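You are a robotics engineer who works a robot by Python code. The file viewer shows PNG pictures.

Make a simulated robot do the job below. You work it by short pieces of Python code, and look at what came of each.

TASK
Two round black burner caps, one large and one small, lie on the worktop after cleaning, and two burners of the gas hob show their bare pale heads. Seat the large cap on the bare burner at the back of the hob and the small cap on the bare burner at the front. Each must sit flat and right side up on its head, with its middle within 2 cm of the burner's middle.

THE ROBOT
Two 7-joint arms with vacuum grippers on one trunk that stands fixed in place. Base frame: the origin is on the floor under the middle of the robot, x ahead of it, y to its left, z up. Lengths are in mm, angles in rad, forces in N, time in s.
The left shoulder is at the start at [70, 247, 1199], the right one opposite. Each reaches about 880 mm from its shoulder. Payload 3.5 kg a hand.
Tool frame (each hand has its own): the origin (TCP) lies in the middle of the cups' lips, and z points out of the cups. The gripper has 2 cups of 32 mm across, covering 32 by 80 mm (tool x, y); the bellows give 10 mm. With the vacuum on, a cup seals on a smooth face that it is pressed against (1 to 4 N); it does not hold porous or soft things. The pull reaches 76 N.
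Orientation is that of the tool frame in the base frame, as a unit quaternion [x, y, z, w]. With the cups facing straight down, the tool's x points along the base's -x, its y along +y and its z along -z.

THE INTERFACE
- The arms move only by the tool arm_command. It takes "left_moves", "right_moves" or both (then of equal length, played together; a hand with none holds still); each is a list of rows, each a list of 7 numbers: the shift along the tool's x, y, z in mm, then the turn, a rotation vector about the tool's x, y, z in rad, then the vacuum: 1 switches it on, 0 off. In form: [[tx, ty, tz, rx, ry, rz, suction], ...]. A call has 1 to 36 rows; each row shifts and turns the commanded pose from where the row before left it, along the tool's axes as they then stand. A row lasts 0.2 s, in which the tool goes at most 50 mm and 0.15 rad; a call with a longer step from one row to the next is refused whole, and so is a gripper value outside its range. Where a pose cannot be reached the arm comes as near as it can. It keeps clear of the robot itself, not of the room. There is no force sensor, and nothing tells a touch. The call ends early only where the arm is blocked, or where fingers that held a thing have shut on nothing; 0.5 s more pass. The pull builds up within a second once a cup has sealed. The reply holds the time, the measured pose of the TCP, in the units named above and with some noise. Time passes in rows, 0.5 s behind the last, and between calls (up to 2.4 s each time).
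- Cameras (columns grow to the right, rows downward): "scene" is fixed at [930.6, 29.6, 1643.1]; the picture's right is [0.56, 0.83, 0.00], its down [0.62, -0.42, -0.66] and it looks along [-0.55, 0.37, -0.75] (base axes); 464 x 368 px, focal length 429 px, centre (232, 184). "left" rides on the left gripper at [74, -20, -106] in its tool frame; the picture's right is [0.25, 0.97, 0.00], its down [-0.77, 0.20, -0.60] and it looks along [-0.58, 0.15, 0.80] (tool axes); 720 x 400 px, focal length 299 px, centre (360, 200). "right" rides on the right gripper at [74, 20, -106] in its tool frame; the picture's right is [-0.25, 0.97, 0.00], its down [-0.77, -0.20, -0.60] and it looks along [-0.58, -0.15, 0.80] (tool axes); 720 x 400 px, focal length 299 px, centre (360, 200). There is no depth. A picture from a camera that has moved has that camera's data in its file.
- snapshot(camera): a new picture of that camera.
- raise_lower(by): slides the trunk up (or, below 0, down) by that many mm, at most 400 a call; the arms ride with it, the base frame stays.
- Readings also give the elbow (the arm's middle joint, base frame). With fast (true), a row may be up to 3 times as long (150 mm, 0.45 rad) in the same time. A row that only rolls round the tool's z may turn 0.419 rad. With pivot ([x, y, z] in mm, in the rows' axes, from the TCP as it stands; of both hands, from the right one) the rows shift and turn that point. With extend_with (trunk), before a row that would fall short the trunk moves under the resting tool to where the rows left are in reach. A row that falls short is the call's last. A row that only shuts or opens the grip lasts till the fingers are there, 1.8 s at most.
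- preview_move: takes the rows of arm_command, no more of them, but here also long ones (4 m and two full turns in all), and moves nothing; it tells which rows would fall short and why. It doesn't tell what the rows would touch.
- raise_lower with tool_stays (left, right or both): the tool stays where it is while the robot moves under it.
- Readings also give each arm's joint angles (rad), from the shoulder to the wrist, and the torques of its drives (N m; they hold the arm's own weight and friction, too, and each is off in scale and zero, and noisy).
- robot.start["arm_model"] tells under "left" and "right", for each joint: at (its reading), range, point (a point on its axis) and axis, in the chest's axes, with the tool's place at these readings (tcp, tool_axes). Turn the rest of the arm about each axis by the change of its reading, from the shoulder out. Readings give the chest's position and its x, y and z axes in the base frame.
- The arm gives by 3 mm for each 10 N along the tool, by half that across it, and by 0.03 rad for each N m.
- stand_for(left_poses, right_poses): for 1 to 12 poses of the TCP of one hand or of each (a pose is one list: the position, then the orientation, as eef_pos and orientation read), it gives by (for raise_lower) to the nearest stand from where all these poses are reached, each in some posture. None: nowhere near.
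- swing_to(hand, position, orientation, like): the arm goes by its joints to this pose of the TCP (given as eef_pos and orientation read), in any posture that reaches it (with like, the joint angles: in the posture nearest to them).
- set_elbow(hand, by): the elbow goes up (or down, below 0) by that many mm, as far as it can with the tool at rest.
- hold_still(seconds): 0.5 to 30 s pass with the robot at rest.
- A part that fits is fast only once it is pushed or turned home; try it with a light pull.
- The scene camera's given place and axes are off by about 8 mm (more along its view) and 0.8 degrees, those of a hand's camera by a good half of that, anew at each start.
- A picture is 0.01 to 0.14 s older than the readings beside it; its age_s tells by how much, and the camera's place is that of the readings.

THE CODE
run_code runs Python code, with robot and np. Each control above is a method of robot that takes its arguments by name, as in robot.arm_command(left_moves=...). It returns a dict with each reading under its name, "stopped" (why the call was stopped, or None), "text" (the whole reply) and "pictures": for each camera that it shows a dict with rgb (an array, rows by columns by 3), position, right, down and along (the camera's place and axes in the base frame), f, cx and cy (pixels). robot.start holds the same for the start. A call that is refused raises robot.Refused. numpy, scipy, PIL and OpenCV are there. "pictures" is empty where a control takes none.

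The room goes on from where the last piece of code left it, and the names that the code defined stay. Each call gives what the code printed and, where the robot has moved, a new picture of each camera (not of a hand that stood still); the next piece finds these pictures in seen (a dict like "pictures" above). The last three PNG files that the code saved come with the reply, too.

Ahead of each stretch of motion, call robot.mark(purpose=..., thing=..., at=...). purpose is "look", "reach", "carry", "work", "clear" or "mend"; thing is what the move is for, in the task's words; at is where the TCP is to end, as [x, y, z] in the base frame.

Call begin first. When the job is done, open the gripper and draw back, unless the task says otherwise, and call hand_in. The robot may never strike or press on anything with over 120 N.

Request:
begin()

```text
The code runs in /workdir/runs/start0.
time: 0.0
left_eef_pos: [426.3, 470.4, 1159.2]
left_orientation: [0.0, 1.0, 0.001, 0.0]
left_joint angles: [2.536, -0.124, -1.093, 1.876, -0.932, -0.813, -0.216]
left_joint torques: [11.39, -5.07, -5.29, -6.64, -0.07, -0.07, -0.12]
left_elbow: [284.9, 229.8, 1485.2]
right_eef_pos: [457.4, 30.1, 1174.3]
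right_orientation: [0.0, 1.0, 0.001, -0.001]
right_joint angles: [2.475, -0.03, 1.124, 1.606, 1.047, -0.888, 0.098]
right_joint torques: [14.57, 6.98, 4.08, -6.65, -0.01, 0.01, 0.11]
right_elbow: [301.6, -206.3, 1468.7]
trunk travel left (down, up): [-695.0, 145.0]
chest position: [1.3, 0.5, 1198.5]
chest axes: [[1.0, 0.0, -0.0001], [0.0, 1.0, -0.0001], [0.0001, 0.0001, 1.0]]
at 0 s; pictures: scene, right, left
```

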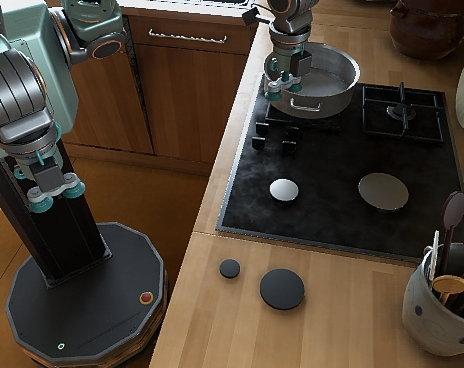

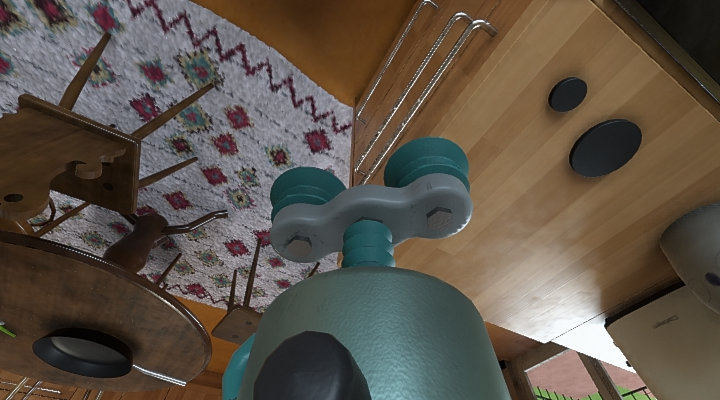

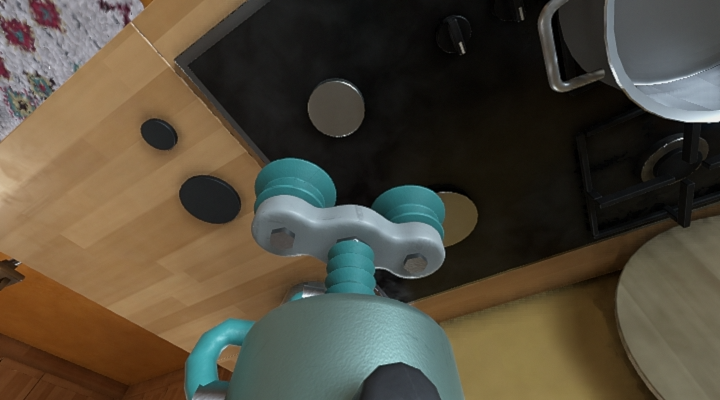

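```python
import cv2
from PIL import Image
s=robot.start
print(s.keys())
print(s['arm_model'])
for k,p in s['pictures'].items():
    print(k,{a:b for a,b in p.items() if a!='rgb'})
    im=Image.fromarray(p['rgb']); im.resize((im.width*2,im.height*2) if k!='scene' else (im.width*3,im.height*3),Image.LANCZOS).save(k+'0.png')
```

```text
dict_keys(['stopped', 'text', 'time', 'left_eef_pos', 'left_orientation', 'left_joint angles', 'left_joint torques', 'left_elbow', 'right_eef_pos', 'right_orientation', 'right_joint angles', 'right_joint torques', 'right_elbow', 'trunk travel left (down, up)', 'chest position', 'chest axes', 'pictures', 'arm_model'])
{'left': {'at': [2.53631, -0.12357, -1.0924, 1.87658, -0.93218, -0.81332, -0.21642], 'range': [[-1.15192, 2.96706], [-0.40143, 2.56563], [-2.56563, 2.56563], [0.03491, 2.51327], [-1.46608, 1.46608], [-2.00713, 2.00713], [-3.00197, 3.00197]], 'point': [[69.8, 174.0, 0.1], [69.8, 246.6, 0.1], [130.3, 233.3, 87.6], [285.2, 229.8, 286.3], [370.2, 459.0, 204.1], [425.4, 471.2, 150.7], [425.4, 471.2, 95.7]], 'axis': [[0.0, -1.0, -0.0001], [-0.8225, -0.0001, 0.5688], [-0.5645, 0.1234, -0.8162], [-0.6978, 0.4568, 0.5517], [0.671, 0.1475, 0.7266], [0.2147, -0.9767, -0.0001], [0.0, -0.0001, 1.0]], 'slides': [False, False, False, False, False, False, False], 'tcp': [425.4, 471.2, -39.3], 'tool_axes': [[-1.0, 0.0, 0.0], [0.0, 1.0, 0.0001], [0.0, 0.0001, -1.0]]}, 'right': {'at': [2.47505, -0.03002, 1.12347, 1.60535, 1.0465, -0.88767, 0.09791], 'range': [[-1.15192, 2.96706], [-0.40143, 2.56563], [-2.56563, 2.56563], [0.03491, 2.51327], [-1.46608, 1.46608], [-2.00713, 2.00713], [-3.00197, 3.00197]], 'point': [[69.8, -174.4, 0.1], [69.8, -246.9, 0.1], [136.1, -243.7, 84.2], [300.6, -208.2, 271.7], [397.5, 24.1, 215.0], [457.4, 30.0, 166.0], [457.4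, 30.0, 111.0]], 'axis': [[0.0, -1.0, -0.0001], [0.786, 0.0001, -0.6182], [0.6179, 0.0299, 0.7857], [-0.7167, 0.4323, 0.5472], [-0.6287, -0.061, -0.7752], [0.0975, -0.9952, -0.0008], [-0.0006, 0.0007, -1.0]], 'slides': [False, False, False, False, False, False, False], 'tcp': [457.3, 30.1, -24.0], 'tool_axes': [[-1.0, 0.0002, 0.0006], [0.0002, 1.0, 0.0007], [-0.0006, 0.0007, -1.0]]}}
scene {'position': array([ 930.6,   29.6, 1643.1]), 'right': array([0.5646, 0.8254, 0.    ]), 'down': array([ 0.6197, -0.4239, -0.6606]), 'along': array([-0.5452,  0.373 , -0.7508]), 'f': 429.0, 'cx': 232.0, 'cy': 184.0, 'age_s': 0.025}
right {'position': array([ 383.9,   49.1, 1279.7]), 'right': array([ 2.527e-01,  9.675e-01, -3.000e-04]), 'down': array([ 0.772 , -0.2015,  0.6027]), 'along': array([ 0.5831, -0.1525, -0.7979]), 'f': 299.0, 'cx': 360.0, 'cy': 200.0, 'age_s': 0.05}
left {'position': array([ 351.7,  450.9, 1264.4]), 'right': array([-2.533e-01,  9.674e-01,  1.000e-04]), 'down': array([0.7716, 0.2019, 0.6033]), 'along': array([ 0.5836,  0.1529, -0.7975]), 'f': 299.0, 'cx': 360.0, 'cy': 200.0, 'age_s': 0.042}
at 0 s; pictures: scene0.png, right0.png, left0.png
```

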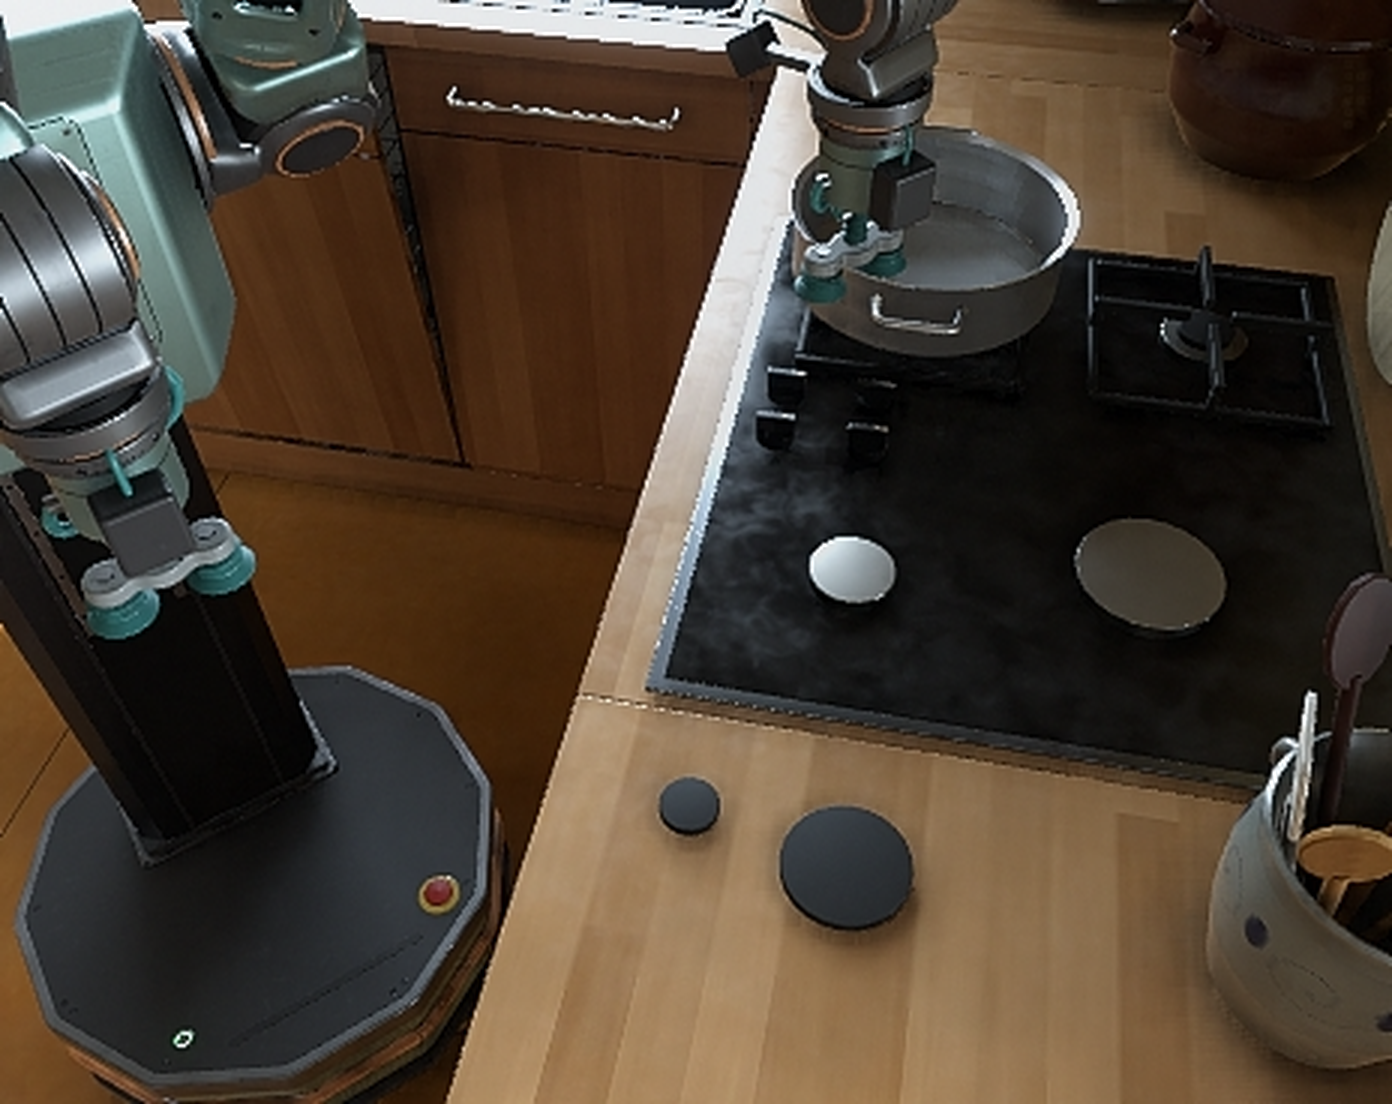

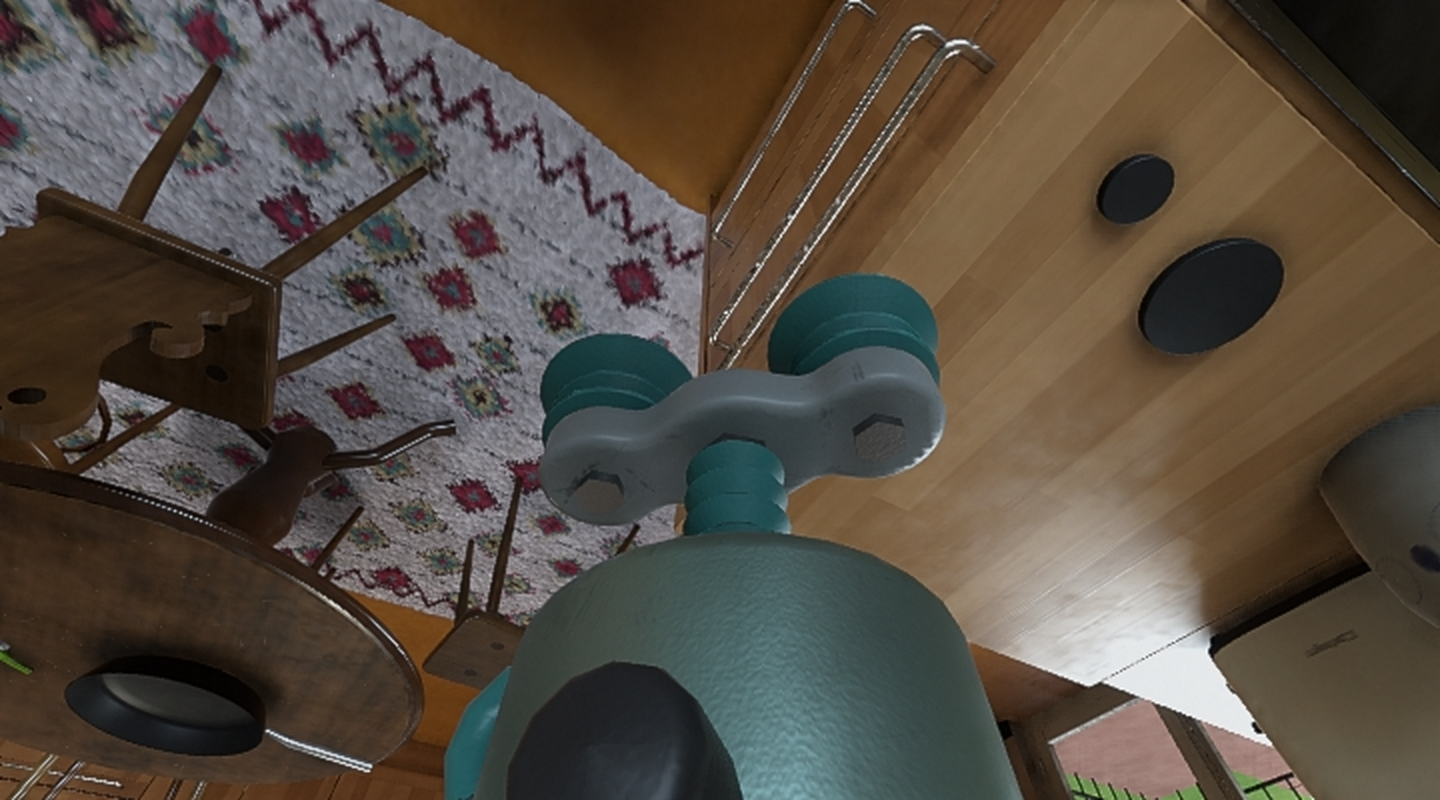

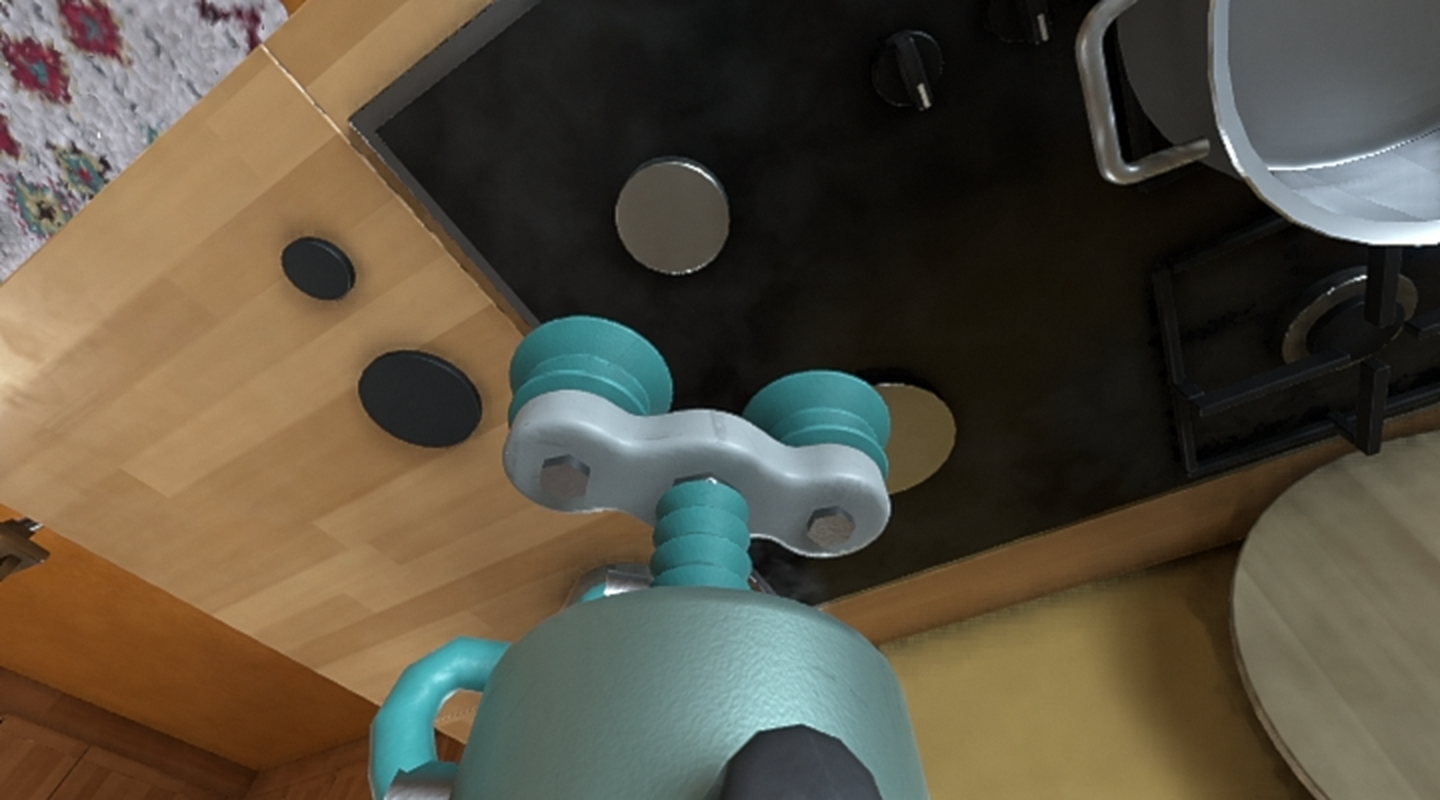

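```python
P=s['pictures']
def ray(p,u,v):
    d=np.array(p['along'])+np.array(p['right'])*(u-p['cx'])/p['f']+np.array(p['down'])*(v-p['cy'])/p['f']
    return np.array(p['position'],float),d/np.linalg.norm(d)
def proj(p,X):
    d=np.array(X,float)-p['position']
    z=d@p['along']
    return np.stack([p['cx']+p['f']*(d@p['right'])/z,p['cy']+p['f']*(d@p['down'])/z],-1)
def tri(obs):
    A=np.zeros((3,3));b=np.zeros(3)
    for p,u,v in obs:
        o,d=ray(p,u,v);M=np.eye(3)-np.outer(d,d);A+=M;b+=M@o
    X=np.linalg.solve(A,b)
    return X,[np.round(proj(p,X)-[u,v],1) for p,u,v in obs]
def onz(p,u,v,z):
    o,d=ray(p,u,v);return o+d*(z-o[2])/d[2]
sc,R_,L_=P['scene'],P['right'],P['left']
obs={'small':[(sc,230,268),(R_,568,95),(L_,159,134.5)],
'large':[(sc,282.3,288.5),(R_,606,149),(L_,210,200)],
'front':[(sc,284,189.7),(L_,336,108.5)],
'corner':[(sc,216,229.5),(L_,174,61)],
'seam':[(sc,193.5,232.5),(L_,131.5,22.5)]}
for k,o in obs.items():
    print(k,*tri(o))
    if len(o)==3:
        print('  hands',*tri(o[1:]))
def crop(p,u,v,r=40,k=8):
    im=Image.fromarray(p['rgb']).crop((int(u-r),int(v-r),int(u+r),int(v+r)))
    a=np.array(im.resize((2*r*k,2*r*k),Image.BICUBIC)).astype(float)/255
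    return (a**0.6*255).astype(np.uint8)
Image.fromarray(np.vstack([np.hstack([crop(*o,r=44,k=5) for o in obs['small']]),np.hstack([crop(*o,r=44,k=5) for o in obs['large']])])).save('a.png')
Image.fromarray(np.vstack([np.hstack([crop(*o,r=44,k=6) for o in obs['front']]),np.hstack([crop(*o,r=44,k=6) for o in [(sc,383,191),(L_,450,219)]])])).save('b.png')
```

```text
small [568.41713287 260.18493107 916.81434335] [array([-5.3, -2.4]), array([-2.4,  7.7]), array([9.8, 0.8])]
  hands [557.91538957 256.14685071 928.88902336] [array([0.9, 3.4]), array([ 0.1, -3.5])]
large [659.28673265 317.73027913 916.82878673] [array([-5., -3.]), array([-5.1,  7. ]), array([8.3, 0.5])]
  hands [642.98435543 312.93203006 931.93661579] [array([1. , 2.7]), array([ 0.3, -2.7])]
front [484.09536787 463.05044428 924.77964911] [array([-4. ,  0.7]), array([5.4, 5.8])]
corner [480.87572609 284.9661247  918.22337198] [array([-4.9, -0.9]), array([8.8, 8.2])]
seam [455.85379688 244.94599127 912.33955837] [array([-5.1, -1.5]), array([10.9, 10.1])]
at 0 s; pictures: a.png, b.png
```

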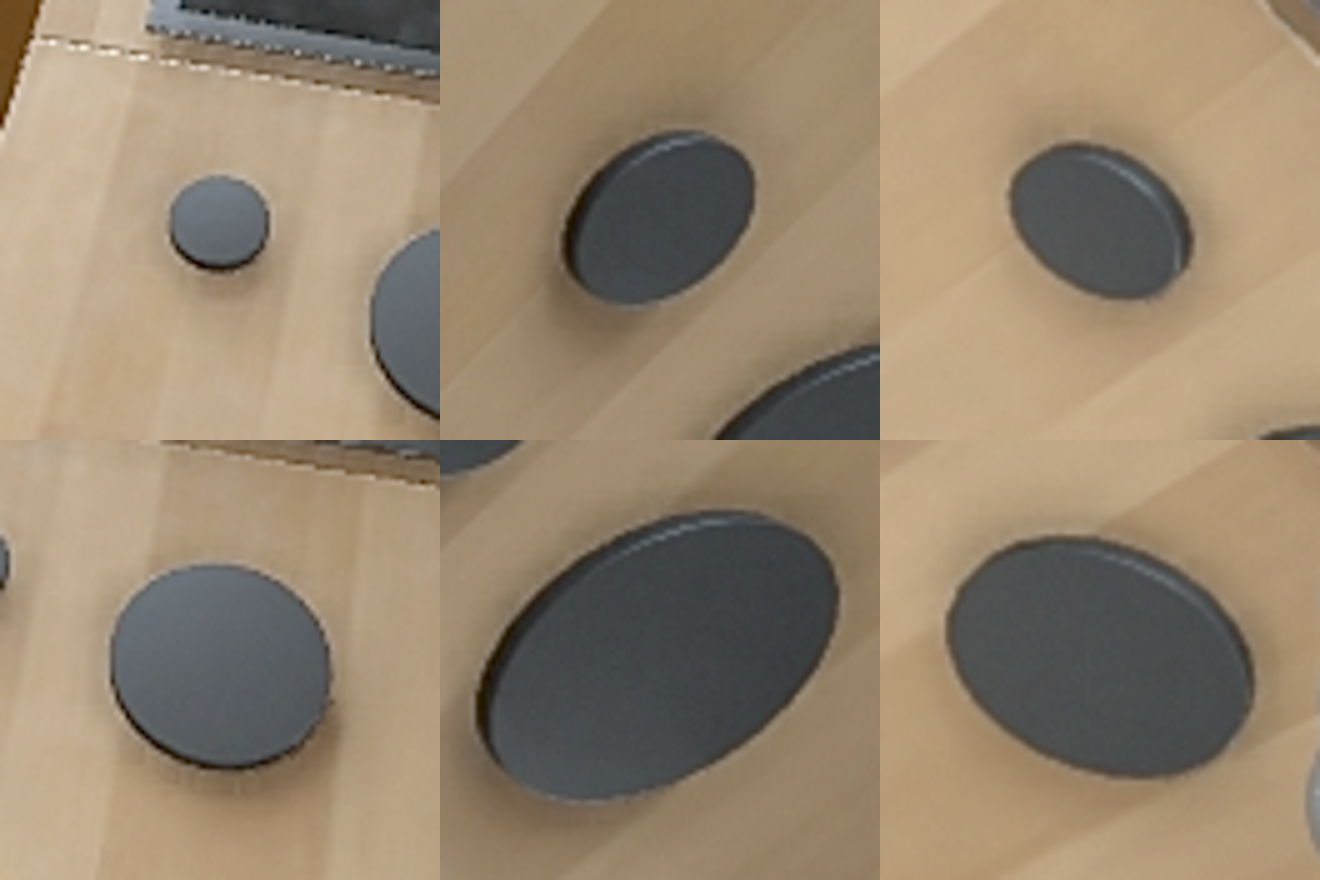

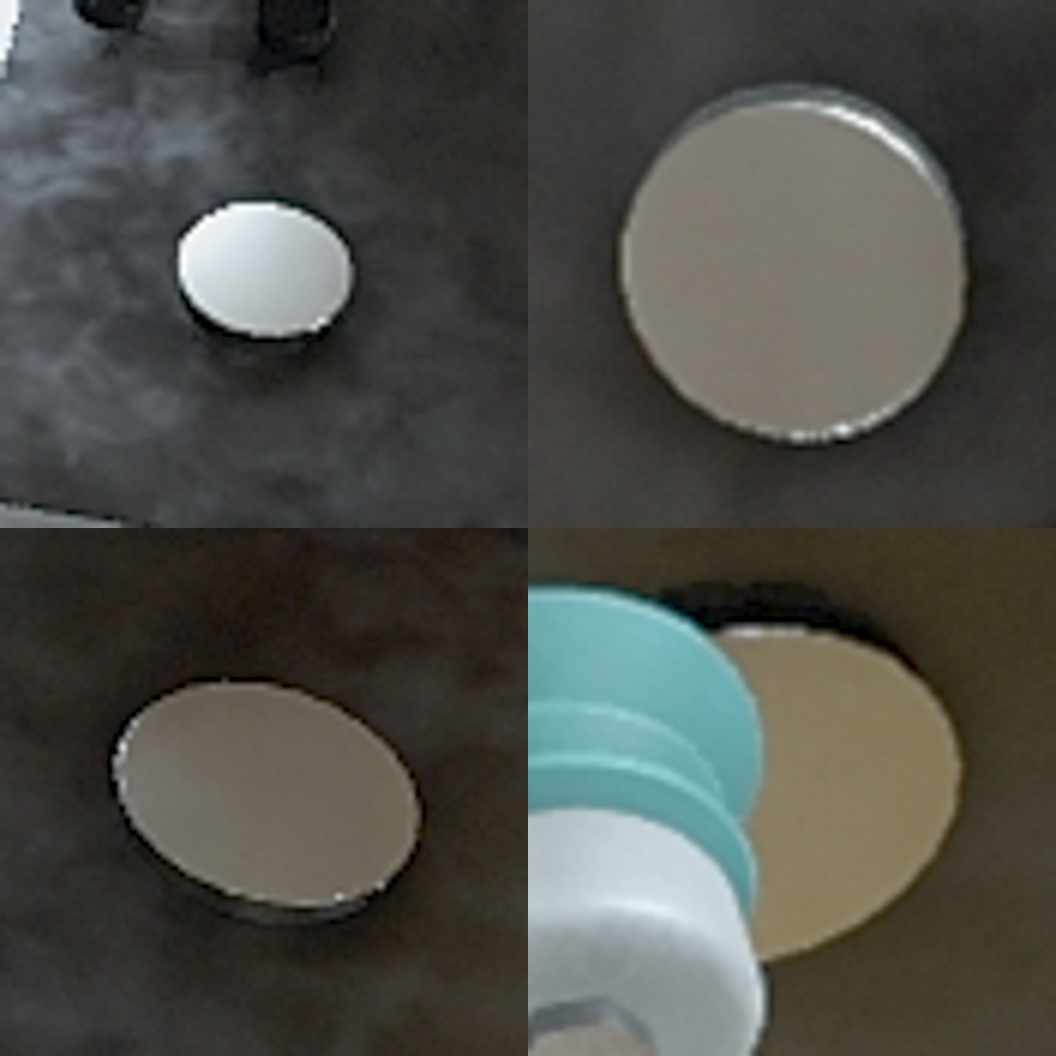

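```python
from scipy.spatial.transform import Rotation as Rot
def pose(r,h): return np.array(r[h+'_eef_pos'],float),Rot.from_quat(r[h+'_orientation']).as_matrix()
th=np.linspace(0,2*np.pi,90)
def circ(c,r): return np.array(c)+np.stack([r*np.cos(th),r*np.sin(th),0*th],-1)
def overlay(p,curves,box,k,g=0.7):
    x0,y0,x1,y1=box
    a=np.array(Image.fromarray(p['rgb']).crop(box).resize(((x1-x0)*k,(y1-y0)*k),Image.BICUBIC)).astype(float)/255
    a=np.ascontiguousarray((a**g*255).astype(np.uint8))
    for c in curves:
        for u,v in proj(p,c).reshape(-1,2):
            cv2.circle(a,(int(round((u-x0)*k)),int(round((v-y0)*k))),1,(255,0,0),-1)
    return a
def cups(r,h):
    t,R=pose(r,h)
    return [circ([0,y,0],16)@R.T+t for y in(-24,24)]
Image.fromarray(np.vstack([overlay(R_,cups(s,'right'),(240,120,500,280),5),overlay(L_,cups(s,'left'),(220,130,480,290),5)])).save('a.png')
Image.fromarray(np.hstack([overlay(sc,cups(s,'right'),(10,150,100,240),8),overlay(sc,cups(s,'left'),(240,40,330,130),8)])).save('b.png')
```

```text
at 0 s; pictures: a.png, b.png
```

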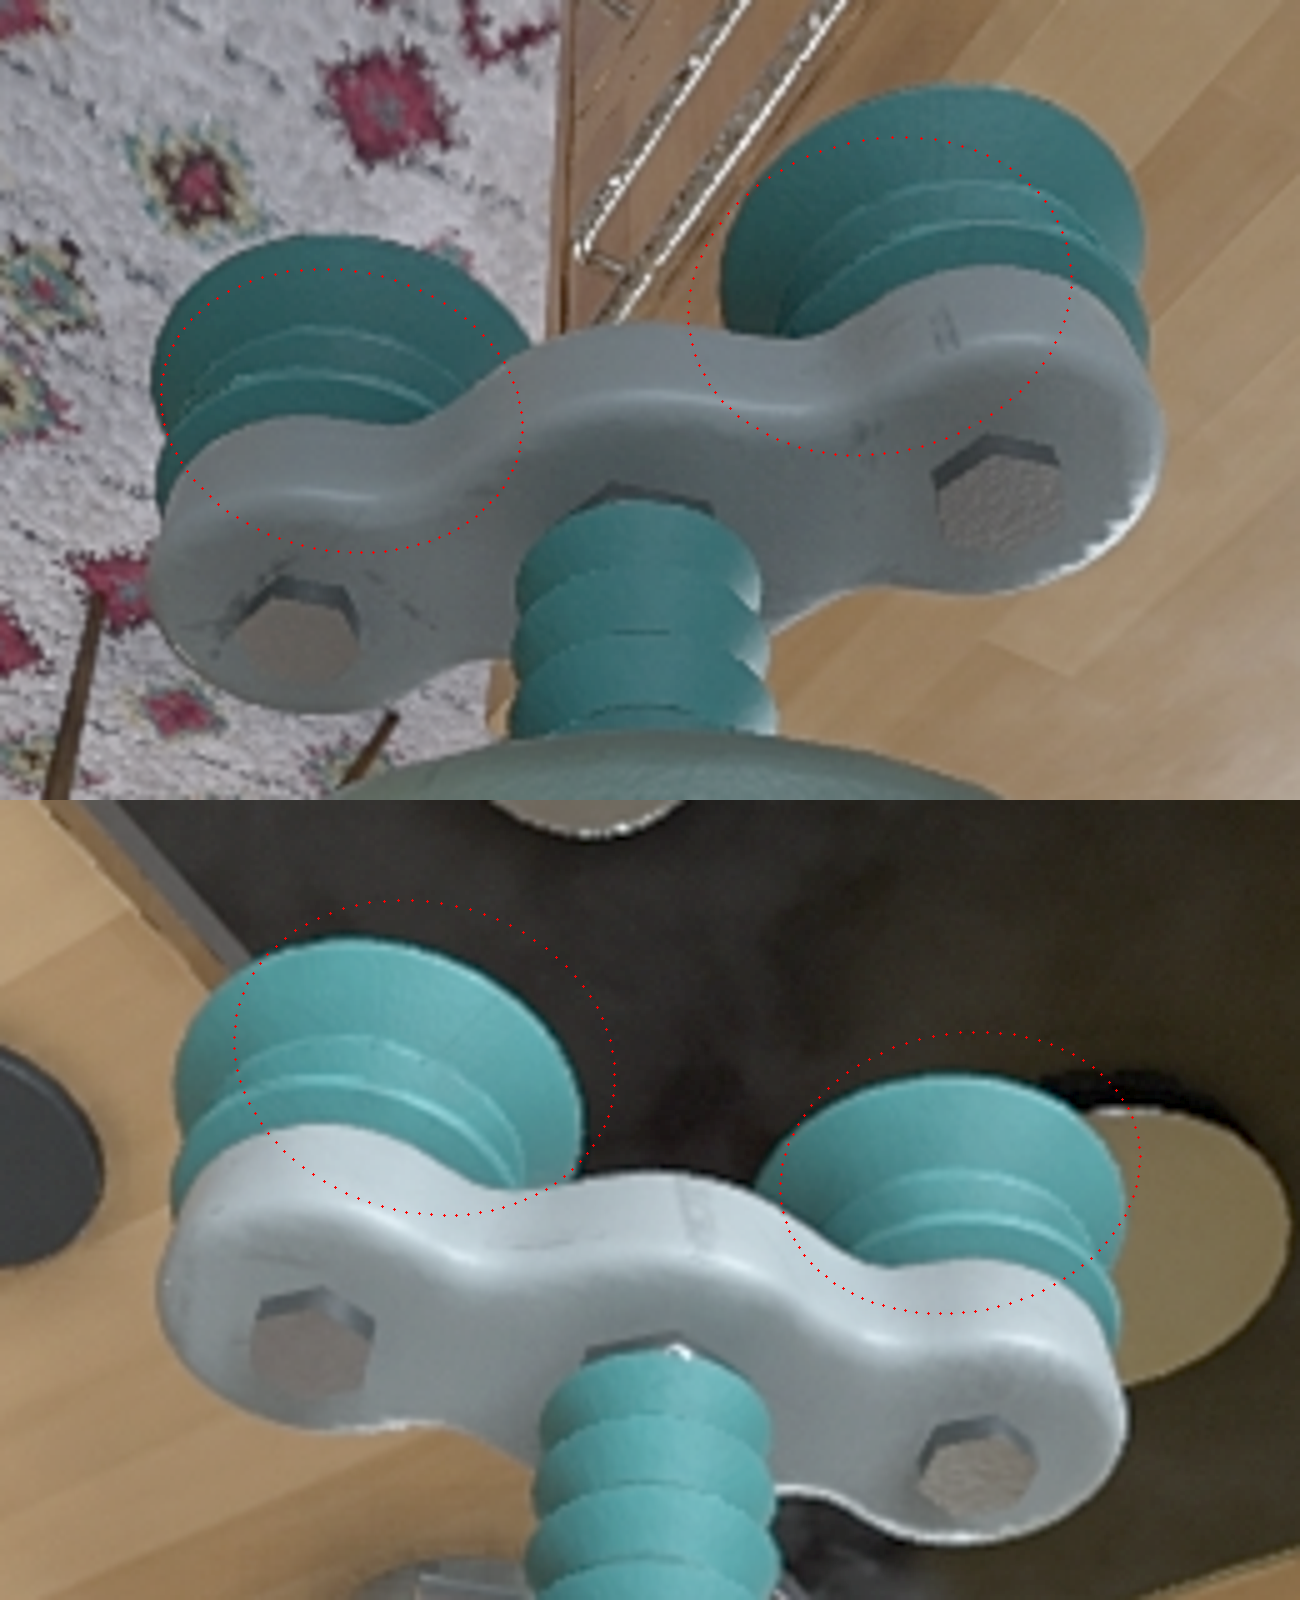

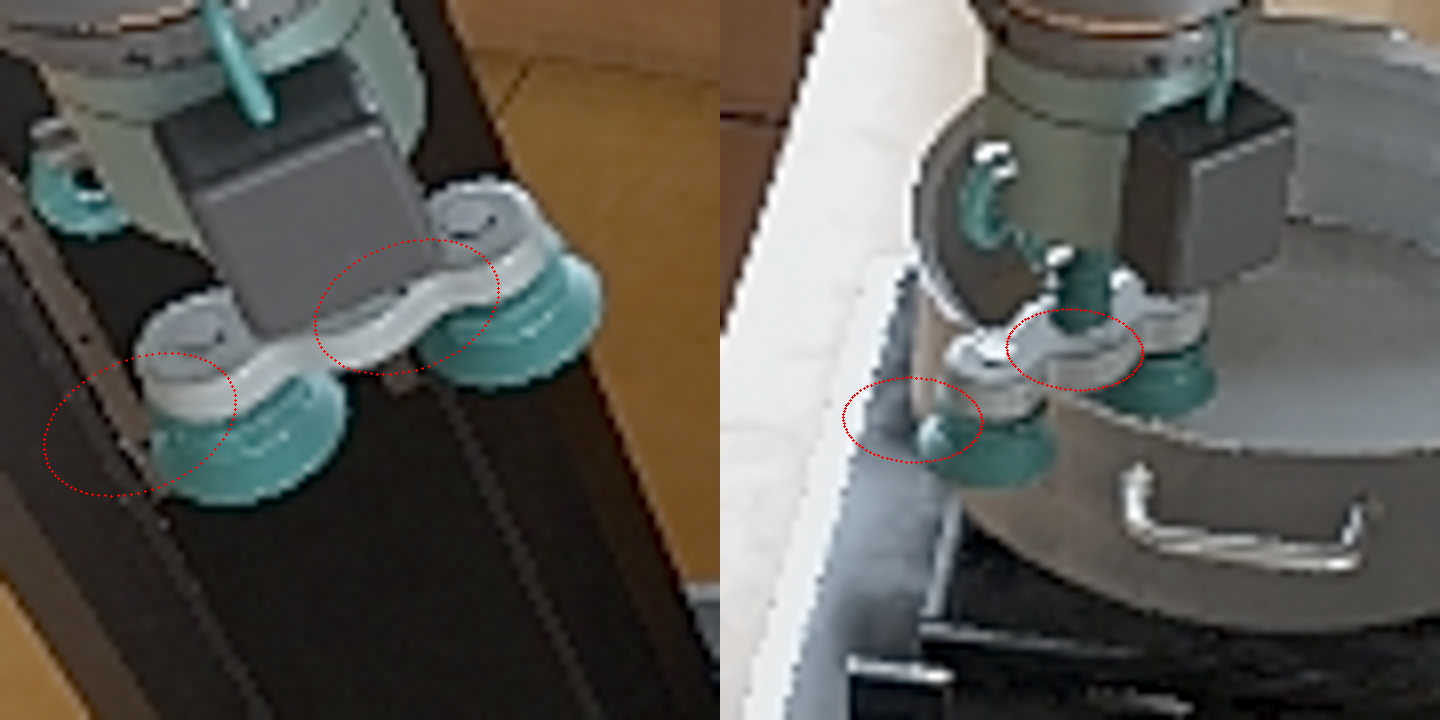

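```python
from scipy.ndimage import map_coordinates, gaussian_filter
from scipy.optimize import least_squares
def feat(p,kind):
    a=p['rgb'].astype(float)
    if kind=='dark': f=-(a[...,0])          # cap against wood: inside high
    elif kind=='pale': f=a.mean(-1)
    elif kind=='teal': f=(a[...,1]+a[...,2])/2-a[...,0]
    return gaussian_filter(f,0.6)
def edges(p,pts,kind,arc=None,w=3.0,n=60):
    # pts: rough points on the outline (px, corner origin); arc in deg about ellipse centre (image angle, y down)
    pts=np.array(pts,np.float32)
    (cx,cy),(A,B),ang=cv2.fitEllipse(pts); ang=np.radians(ang)
    f=feat(p,kind); out=[]
    Rm=np.array([[np.cos(ang),-np.sin(ang)],[np.sin(ang),np.cos(ang)]])
    for t in np.linspace(0,2*np.pi,n,endpoint=False):
        q=Rm@[A/2*np.cos(t),B/2*np.sin(t)]; nn=Rm@[np.cos(t)/A,np.sin(t)/B]; nn/=np.linalg.norm(nn)
        a=np.degrees(np.arctan2(q[1],q[0]))%360
        if arc is not None and not any((a-lo)%360<=(hi-lo)%360 for lo,hi in arc): continue
        ss=np.arange(-w,w+.01,.1); X=q+[cx,cy]+ss[:,None]*nn
        val=map_coordinates(f,[X[:,1]-.5,X[:,0]-.5],order=3,mode='nearest',prefilter=False)
        g=-np.gradient(val); i=g.argmax()
        if 0<i<len(ss)-1: out.append(X[i])
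    return np.array(out)
def blob(p,u,v,kind,thr):
    f=feat(p,kind); m=(f>thr).astype(np.uint8)
    n,lab=cv2.connectedComponents(m); mm=(lab==lab[int(v),int(u)]).astype(np.uint8)
    c=max(cv2.findContours(mm,cv2.RETR_EXTERNAL,cv2.CHAIN_APPROX_NONE)[0],key=len)
    return c[:,0,:]+.5
E={}
for nm in('small','large'):
    for cn,(p,u,v) in zip(('scene','right','left'),obs[nm]):
        E[nm,cn]=edges(p,blob(p,u,v,'dark',-75 if cn=='scene' else -50),'dark',w=2.5)
E['front','scene']=edges(sc,blob(sc,284,190,'pale',110),'pale',w=2)
E['back','scene']=edges(sc,blob(sc,383,191,'pale',45),'pale',w=2)
E['front','left']=edges(L_,blob(L_,336,108,'pale',55),'pale',arc=[(350,215)],w=2)
cv=lambda pts,x0,y0,k,ox=0,oy=0:[((x-ox)/k+x0,(y-oy)/k+y0) for x,y in pts]
bk=cv([(725,630),(800,629),(880,655),(940,710),(960,780),(940,860),(880,920),(770,958),(650,940),(590,830),(630,690)],406,175,6,528,528)
E['back','left']=edges(L_,bk,'pale',arc=[(280,85)],w=3)
E['cupR-','right']=edges(R_,cv([(153,390),(165,325),(230,258),(320,234),(420,255),(500,305),(528,342),(520,470),(340,530)],240,120,5),'teal',arc=[(175,340)])
E['cupR+','right']=edges(R_,cv([(725,300),(722,260),(760,175),(850,105),(950,85),(1050,105),(1120,165),(1143,240),(1050,380),(880,420)],240,120,5),'teal',arc=[(170,355)])
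E['cupL-','left']=edges(L_,cv([(176,1090),(195,1015),(260,958),(350,937),(450,958),(540,1020),(582,1110),(578,1165),(400,1245),(240,1190)],220,130,5,0,800),'teal',arc=[(180,15)])
E['cupL+','left']=edges(L_,cv([(760,1185),(800,1135),(870,1090),(960,1074),(1050,1095),(1110,1150),(1125,1210),(1050,1320),(880,1350),(770,1280)],220,130,5,0,800),'teal',arc=[(200,355)])
E['cupR-','scene']=edges(sc,cv([(153,450),(165,485),(220,505),(290,485),(335,445),(347,405),(290,362),(200,385)],10,150,8),'teal',arc=[(345,170)],w=1.5,n=40)
E['cupR+','scene']=edges(sc,cv([(418,345),(440,375),(490,386),(550,368),(590,335),(601,295),(560,252),(460,275)],10,150,8),'teal',arc=[(330,160)],w=1.5,n=40)
E['cupL-','scene']=edges(sc,cv([(920,440),(940,475),(990,487),(1035,475),(1057,445),(1030,412),(960,405)],240,40,8,720),'teal',arc=[(350,170)],w=1.5,n=40)
E['cupL+','scene']=edges(sc,cv([(1085,385),(1110,408),(1150,417),(1195,405),(1215,378),(1190,345),(1120,340)],240,40,8,720),'teal',arc=[(350,140)],w=1.5,n=40)
def show_edges(p,es,box,k):
    x0,y0,x1,y1=box
    a=np.array(Image.fromarray(p['rgb']).crop(box).resize(((x1-x0)*k,(y1-y0)*k),Image.BICUBIC)).astype(float)/255
    a=np.ascontiguousarray((a**.7*255).astype(np.uint8))
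    for e in es:
        for u,v in e: cv2.circle(a,(int(round((u-x0)*k)),int(round((v-y0)*k))),1,(255,0,0),-1)
    return a
for cn,box,k in(('scene',(10,70,430,330),4),('right',(260,60,660,240),4),('left',(120,60,500,270),4)):
    Image.fromarray(show_edges(P[cn],[e for (n,c),e in E.items() if c==cn],box,k)).save(cn+'e.png')
```

```text
at 0 s; pictures: scenee.png, righte.png, lefte.png
```

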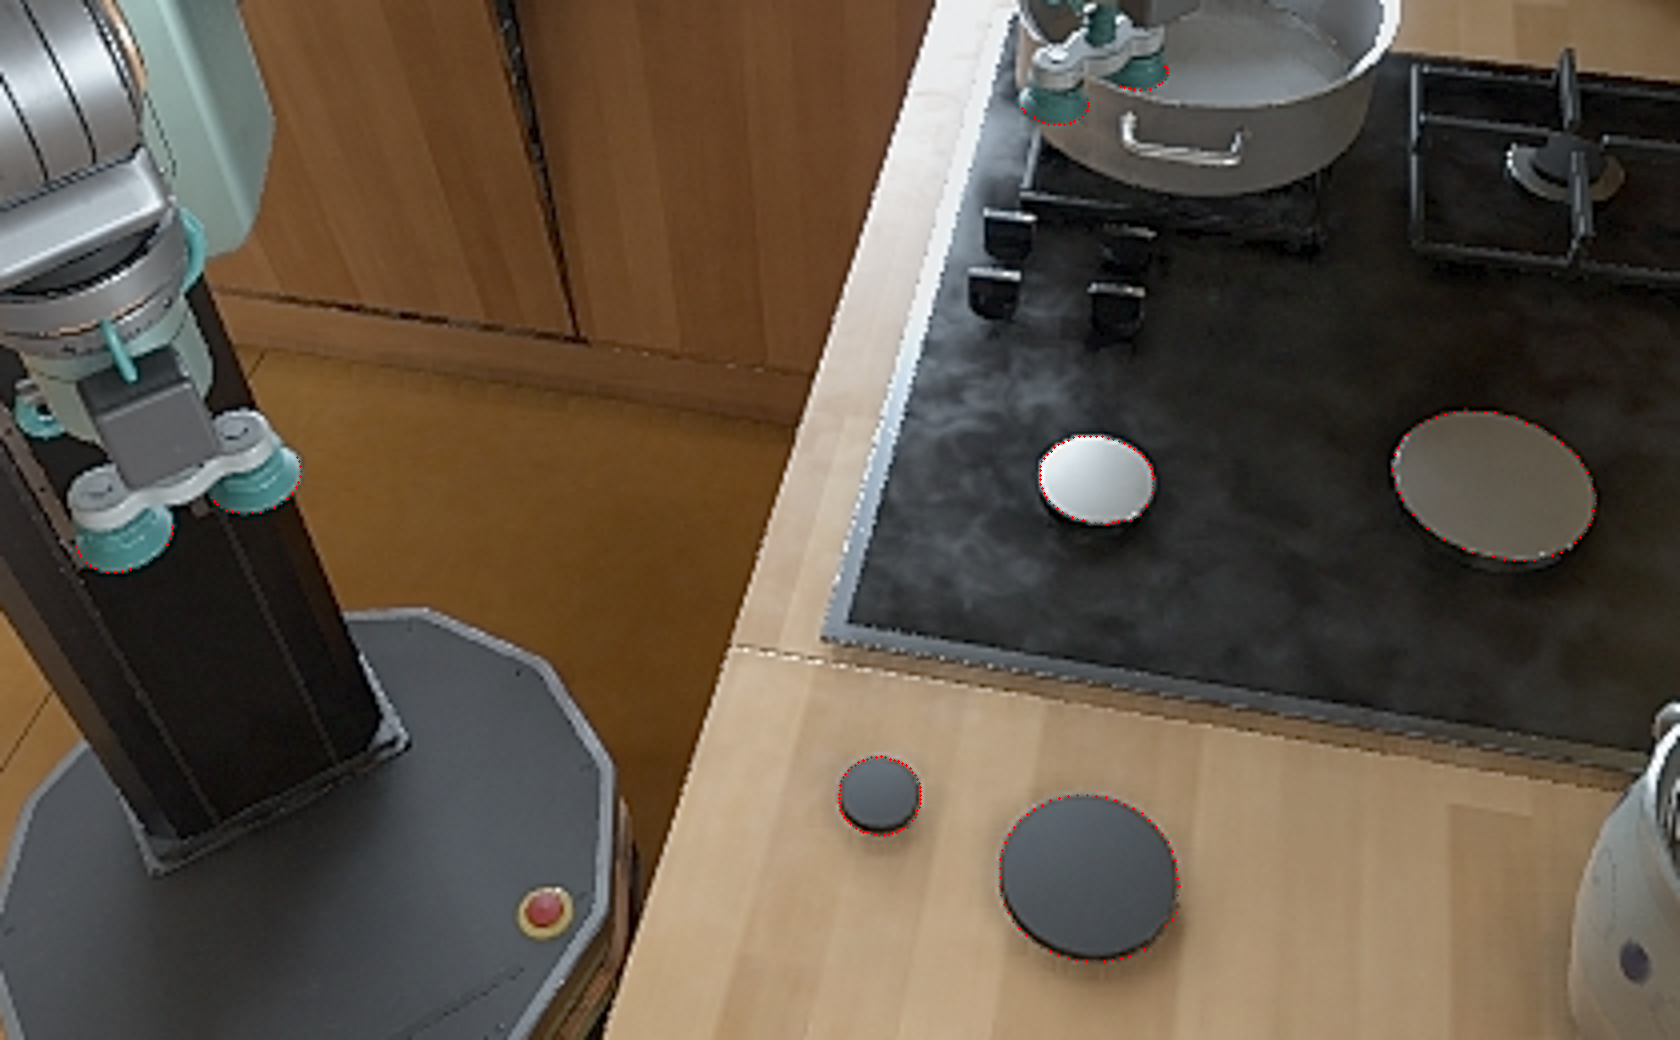

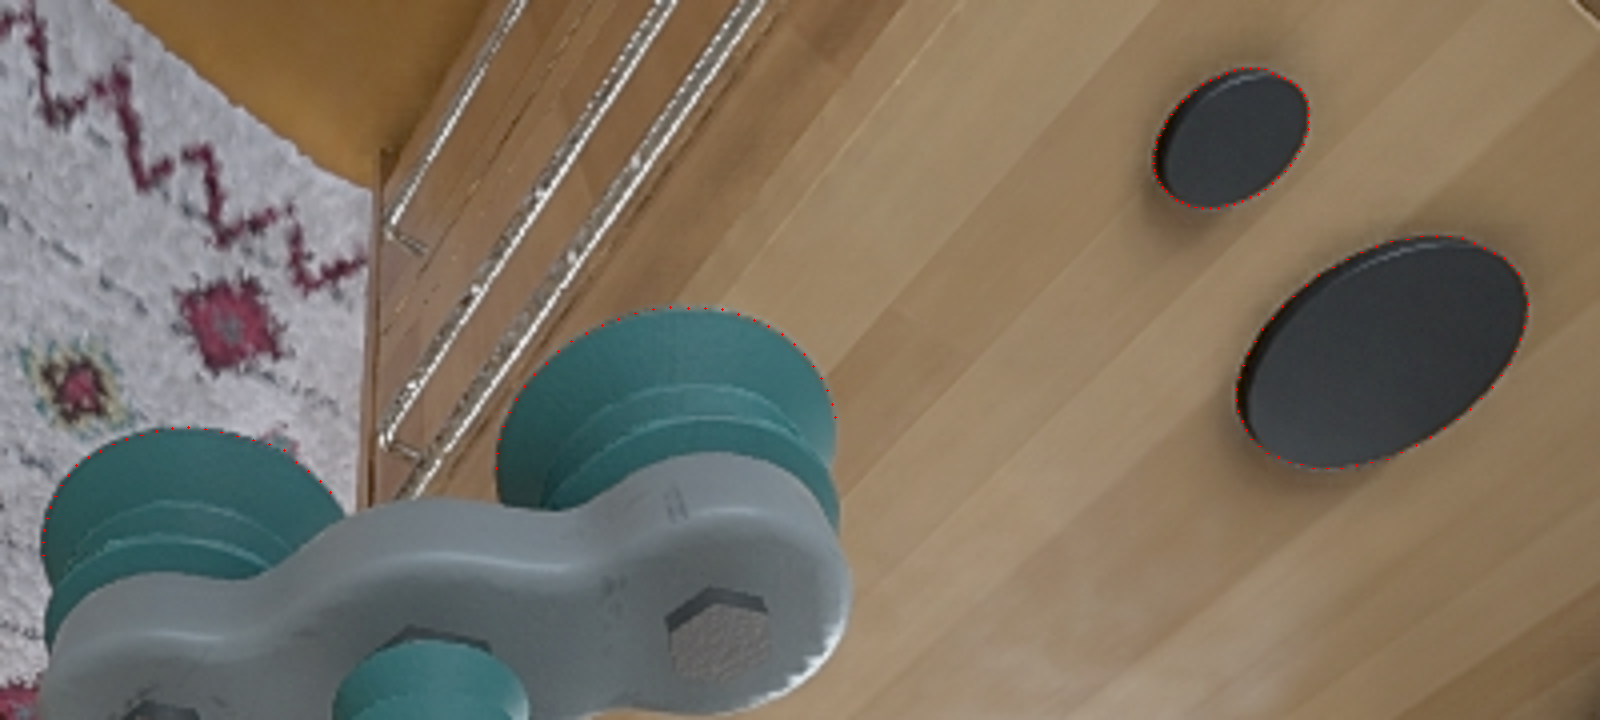

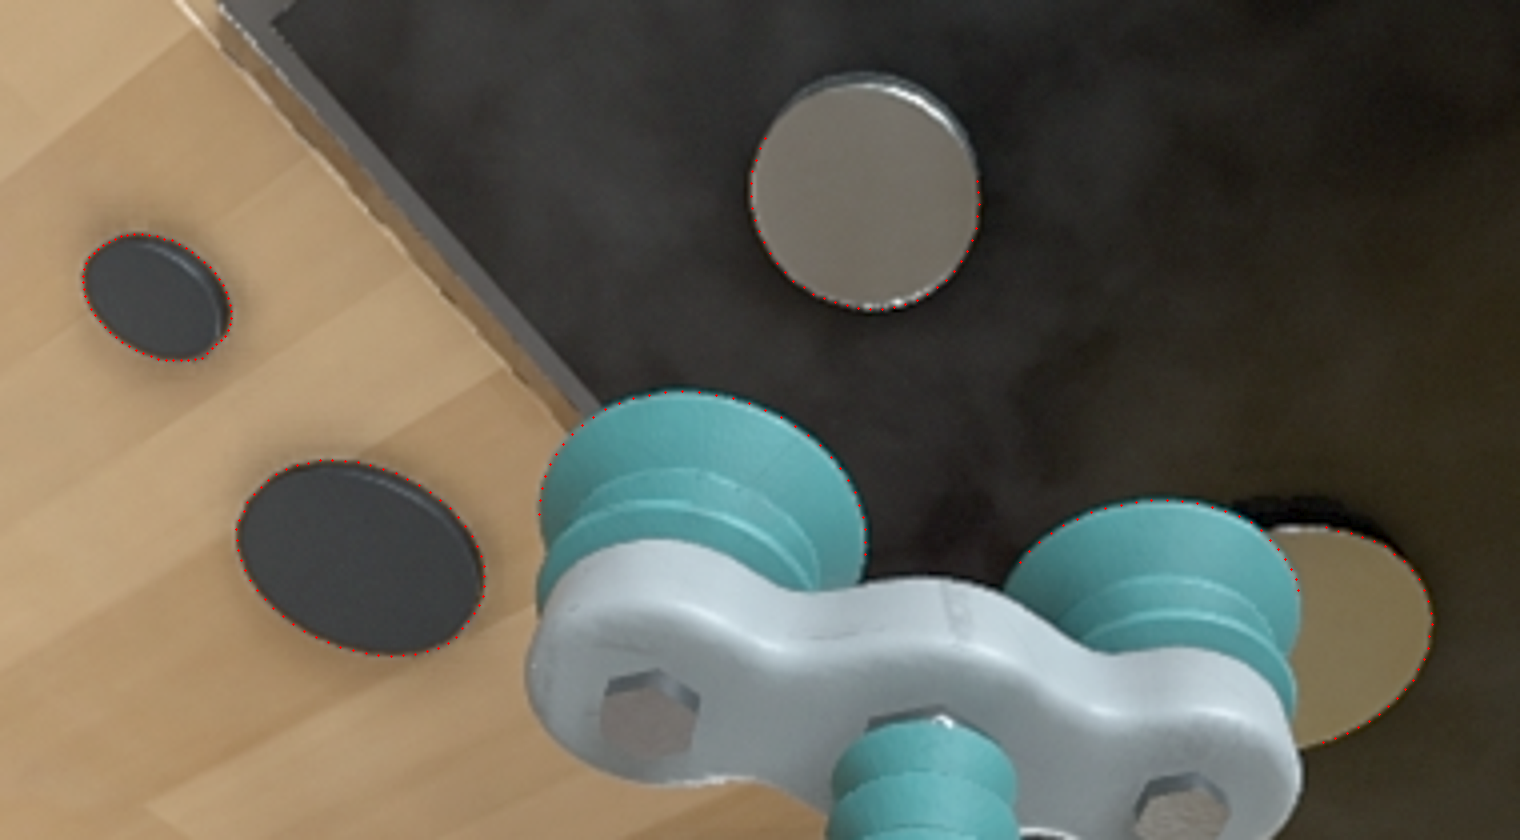

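```python
# observation list: (name, camname, picture, readings, edge points)
OBS=[(n,c,P[c],s,e) for (n,c),e in E.items()]
PTS=[('corner','scene',sc,215.3,229.6),('corner','left',L_,173.8,60.8),('seam','scene',sc,193.2,232.3),('seam','left',L_,131.5,22.5)]
def corr(p,c):
    B=np.stack([p['right'],p['down'],p['along']],1).astype(float)
    U,_,Vt=np.linalg.svd(B);B=U@Vt
    B2=B@Rot.from_rotvec(c[3:6]).as_matrix()
    q=dict(p);q.update(position=np.array(p['position'])+B@c[:3],right=B2[:,0],down=B2[:,1],along=B2[:,2],f=p['f']*(1+c[6]));return q
def rays(p,e):
    return p['along']+np.outer((e[:,0]-p['cx'])/p['f'],p['right'])+np.outer((e[:,1]-p['cy'])/p['f'],p['down'])
def cylres(p,e,c,r,h=0,R=np.eye(3)):
    def F(e):
        d=rays(p,e)@R;o=(p['position']-c)@R
        a=(o+d*((0-o[2])/d[:,2:3]))[:,:2]
        if h==0: return np.linalg.norm(a,axis=1)-r
        b=(o+d*((-h-o[2])/d[:,2:3]))[:,:2]
        t=np.clip(-(a*(b-a)).sum(1)/((b-a)**2).sum(1),0,1)
        return np.linalg.norm(a+t[:,None]*(b-a),axis=1)-r
    f0=F(e);g=np.hypot(F(e+[.1,0])-f0,F(e+[0,.1])-f0)*10
    return f0/g
V0={'scene':np.zeros(7),'right':np.zeros(7),'left':np.zeros(7),'small':[560,256,20],'large':[645,313,42],'ztop':[925],'h':[7,7],
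'front':[484,463,935,32],'back':[620,650,935,52],'cup':[24,16,0],'corner':[480,285,918],'seam':[455,245,915]}
def solve(V0,fs=0.004,extra=None):
    keys=list(V0);x0=np.concatenate([np.array(V0[k],float) for k in keys]);idx=np.cumsum([0]+[len(V0[k]) for k in keys])
    un=lambda x:{k:x[idx[i]:idx[i+1]] for i,k in enumerate(keys)}
    def res(x,rep=False):
        V=un(x);out=[]
        for n,c,p,r,e in OBS:
            q=corr(p,V[c])
            if n.startswith('cup'):
                t,R=pose(r,'left' if n[3]=='L' else 'right')
                if c!='scene':   # tool pose consistent with the picture's own camera data
                    B=np.stack([p['right'],p['down'],p['along']],1);R=B@MOUNT[c][1].T;t=p['position']-R@MOUNT[c][0]
                rr=cylres(q,e,t+R@[0,V['cup'][0]*(1 if n[4]=='+' else -1),V['cup'][2]],V['cup'][1],0,R)
            elif n in('small','large'):
                rr=cylres(q,e,np.array([*V[n][:2],V['ztop'][0]+(V['h'][1]-V['h'][0])*(n=='large')]),V[n][2],V['h'][int(n=='large')])
            else: rr=cylres(q,e,V[n][:3],V[n][3])
            if rep: print(n,c,len(e),round(rr.mean(),2),round(rr.std(),2))
            out.append(rr/0.3*np.sqrt(min(1,10/len(e))))
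        for n,c,p,u,v in PTS:
            rr=proj(corr(p,V[c]),V[n])-[u,v];out.append(rr/0.7)
            if rep: print(n,c,rr.round(2))
        out.append(V['scene']/np.array([6,6,12,.012,.012,.012,fs]))
        for c in('left','right'): out.append(V[c]/np.array([3.5,3.5,7,.007,.007,.007,fs]))
        out.append((V['cup']-[24,16,0])/[.5,.3,1]);out.append([(V['h'][0]-V['h'][1])/1.])
        if extra: out.append(extra(V))
        return np.concatenate(out)
    sol=least_squares(res,x0,x_scale='jac',loss='soft_l1',f_scale=2)
    res(sol.x,True);sd=un(np.sqrt(np.diag(np.linalg.pinv(sol.jac.T@sol.jac))));V=un(sol.x)
    for k in keys: print(k,V[k].round(3),'+-',sd[k].round(3))
    print('cost',sol.cost)
    return V
MOUNT={}
for c in('left','right'):
    t,R=pose(s,c);p=P[c];MOUNT[c]=(R.T@(p['position']-t),R.T@np.stack([p['right'],p['down'],p['along']],1));print(MOUNT[c])
np.set_printoptions(suppress=True,linewidth=160)
V=solve(V0)
```

```text
(array([  74.6       ,  -19.28956121, -105.23878956]), array([[ 0.2533    , -0.7716    , -0.5836    ],
       [ 0.96739827,  0.20310619,  0.1513047 ],
       [ 0.0018348 , -0.60289499,  0.7978042 ]]))
(array([  73.71061458,   19.21061458, -105.21457877]), array([[-0.25270203, -0.77079266, -0.58469433],
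       [ 0.96749797, -0.20029266, -0.15409433],
       [ 0.0017296 , -0.60464459,  0.79642561]]))
small scene 60 0.01 0.09
small right 60 -0.0 0.13
small left 60 -0.0 0.11
large scene 60 0.06 0.2
large right 60 -0.01 0.17
large left 60 -0.04 0.13
front scene 60 0.01 0.18
back scene 60 -0.03 0.16
front left 37 -0.0 0.17
back left 28 0.02 0.14
cupR- right 27 -0.01 0.27
cupR+ right 31 0.0 0.13
cupL- left 34 0.06 0.15
cupL+ left 25 -0.01 0.15
cupR- scene 21 -0.01 0.15
cupR+ scene 22 0.06 0.12
cupL- scene 20 -0.16 0.22
cupL+ scene 15 0.01 0.19
corner scene [0.03 0.01]
corner left [-0.01 -0.01]
seam scene [-0.5  -0.15]
seam left [0.12 0.13]
scene [-11.756  -2.076  -6.252   0.003  -0.007  -0.007  -0.001] +- [2.193 2.548 2.587 0.003 0.003 0.002 0.004]
right [-1.805  1.737  9.903  0.    -0.005  0.009  0.   ] +- [0.24  0.684 0.996 0.003 0.002 0.001 0.004]
left [ 2.632 -3.514  5.422  0.004  0.002  0.    -0.002] +- [0.323 0.675 1.038 0.003 0.003 0.001 0.003]
small [566.464 254.206  19.714] +- [0.777 0.577 0.127]
large [657.21  311.995  41.649] +- [0.837 0.678 0.168]
ztop [916.604] +- [1.529]
h [6.361 6.358] +- [0.455 0.524]
front [475.326 459.321 929.482  31.912] +- [0.738 0.607 1.401 0.148]
back [599.627 639.896 929.196  54.219] +- [0.756 1.248 1.423 0.239]
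cup [23.758 16.25  -0.219] +- [0.089 0.071 0.971]
corner [471.865 280.456 913.712] +- [1.064 0.959 2.086]
seam [446.887 239.726 907.276] +- [1.033 1.044 2.114]
cost 34.90192034548076
at 0 s; pictures: none, as the robot has not moved
```

```python
C={c:corr(P[c],V[c]) for c in P}
print('pan handle a',tri([(C['scene'],293,107.5),(C['left'],544,13)]))
print('pan handle b',tri([(C['scene'],319,110),(C['left'],557,88)]))
print('knob',tri([(C['scene'],289.5,143),(C['left'],457,37)]))
print('crock base',onz(C['scene'],440,330,910),onz(C['scene'],405,320,910))
print('crock rim/utensil by z',[onz(C['scene'],455,208,z).round() for z in(1100,1150,1200)])
q=[0,1,0,0]
print(robot.stand_for(left_poses=[[657,312,912]+q,[600,640,932]+q,[600,640,1000]+q,[566,278,912]+q,[475,483,932]+q,[475,483,1060]+q]))
RD=np.diag([-1.,1,-1])
def rows_to(pts,t0,R0,suc,R1=RD):
    rows=[];t=np.array(t0,float);R=R0.copy();rv=Rot.from_matrix(R0.T@R1).as_rotvec()/len(pts)
    for i,p in enumerate(pts):
        rows.append([*(R.T@(np.array(p)-t)),*rv,suc[i] if hasattr(suc,'__len__') else suc]);t=np.array(p,float);R=R@Rot.from_rotvec(rv).as_matrix()
    return [[float(x) for x in r] for r in rows]
t,R=pose(s,'left')
print(robot.preview_move(left_moves=rows_to([[657,312,965],[657,312,912],[657,312,990],[600,640,990],[600,640,932],[600,640,990],[566,278,960],[566,278,912],[566,278,980],[475,483,980],[475,483,932],[475,470,1100]],t,R,0))['text'])
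r=robot.snapshot(camera='left');print(r.keys(),r['text'])
```

```text
pan handle a (array([ 338.80203707,  584.07210366, 1013.04637123]), [array([-0.2,  0.1]), array([0.5, 0.5])])
pan handle b (array([ 380.97725365,  626.38585686, 1013.76991106]), [array([-0.6,  0.4]), array([1.7, 1.2])])
knob (array([372.86284583, 554.9361782 , 940.86736304]), [array([-0.3,  0.1]), array([0.5, 0.6])])
crock base [874.21252572 495.73914447 910.        ] [827.15227593 458.70125699 910.        ]
crock rim/utensil by z [array([ 768.,  561., 1100.]), array([ 783.,  512., 1150.]), array([ 797.,  463., 1200.])]
{'stopped': None, 'text': 'by: None', 'by': None, 'pictures': {}}
every row is in reach
dict_keys(['stopped', 'text', 'taken', 'pictures']) taken
at 0 s; pictures: scene
```

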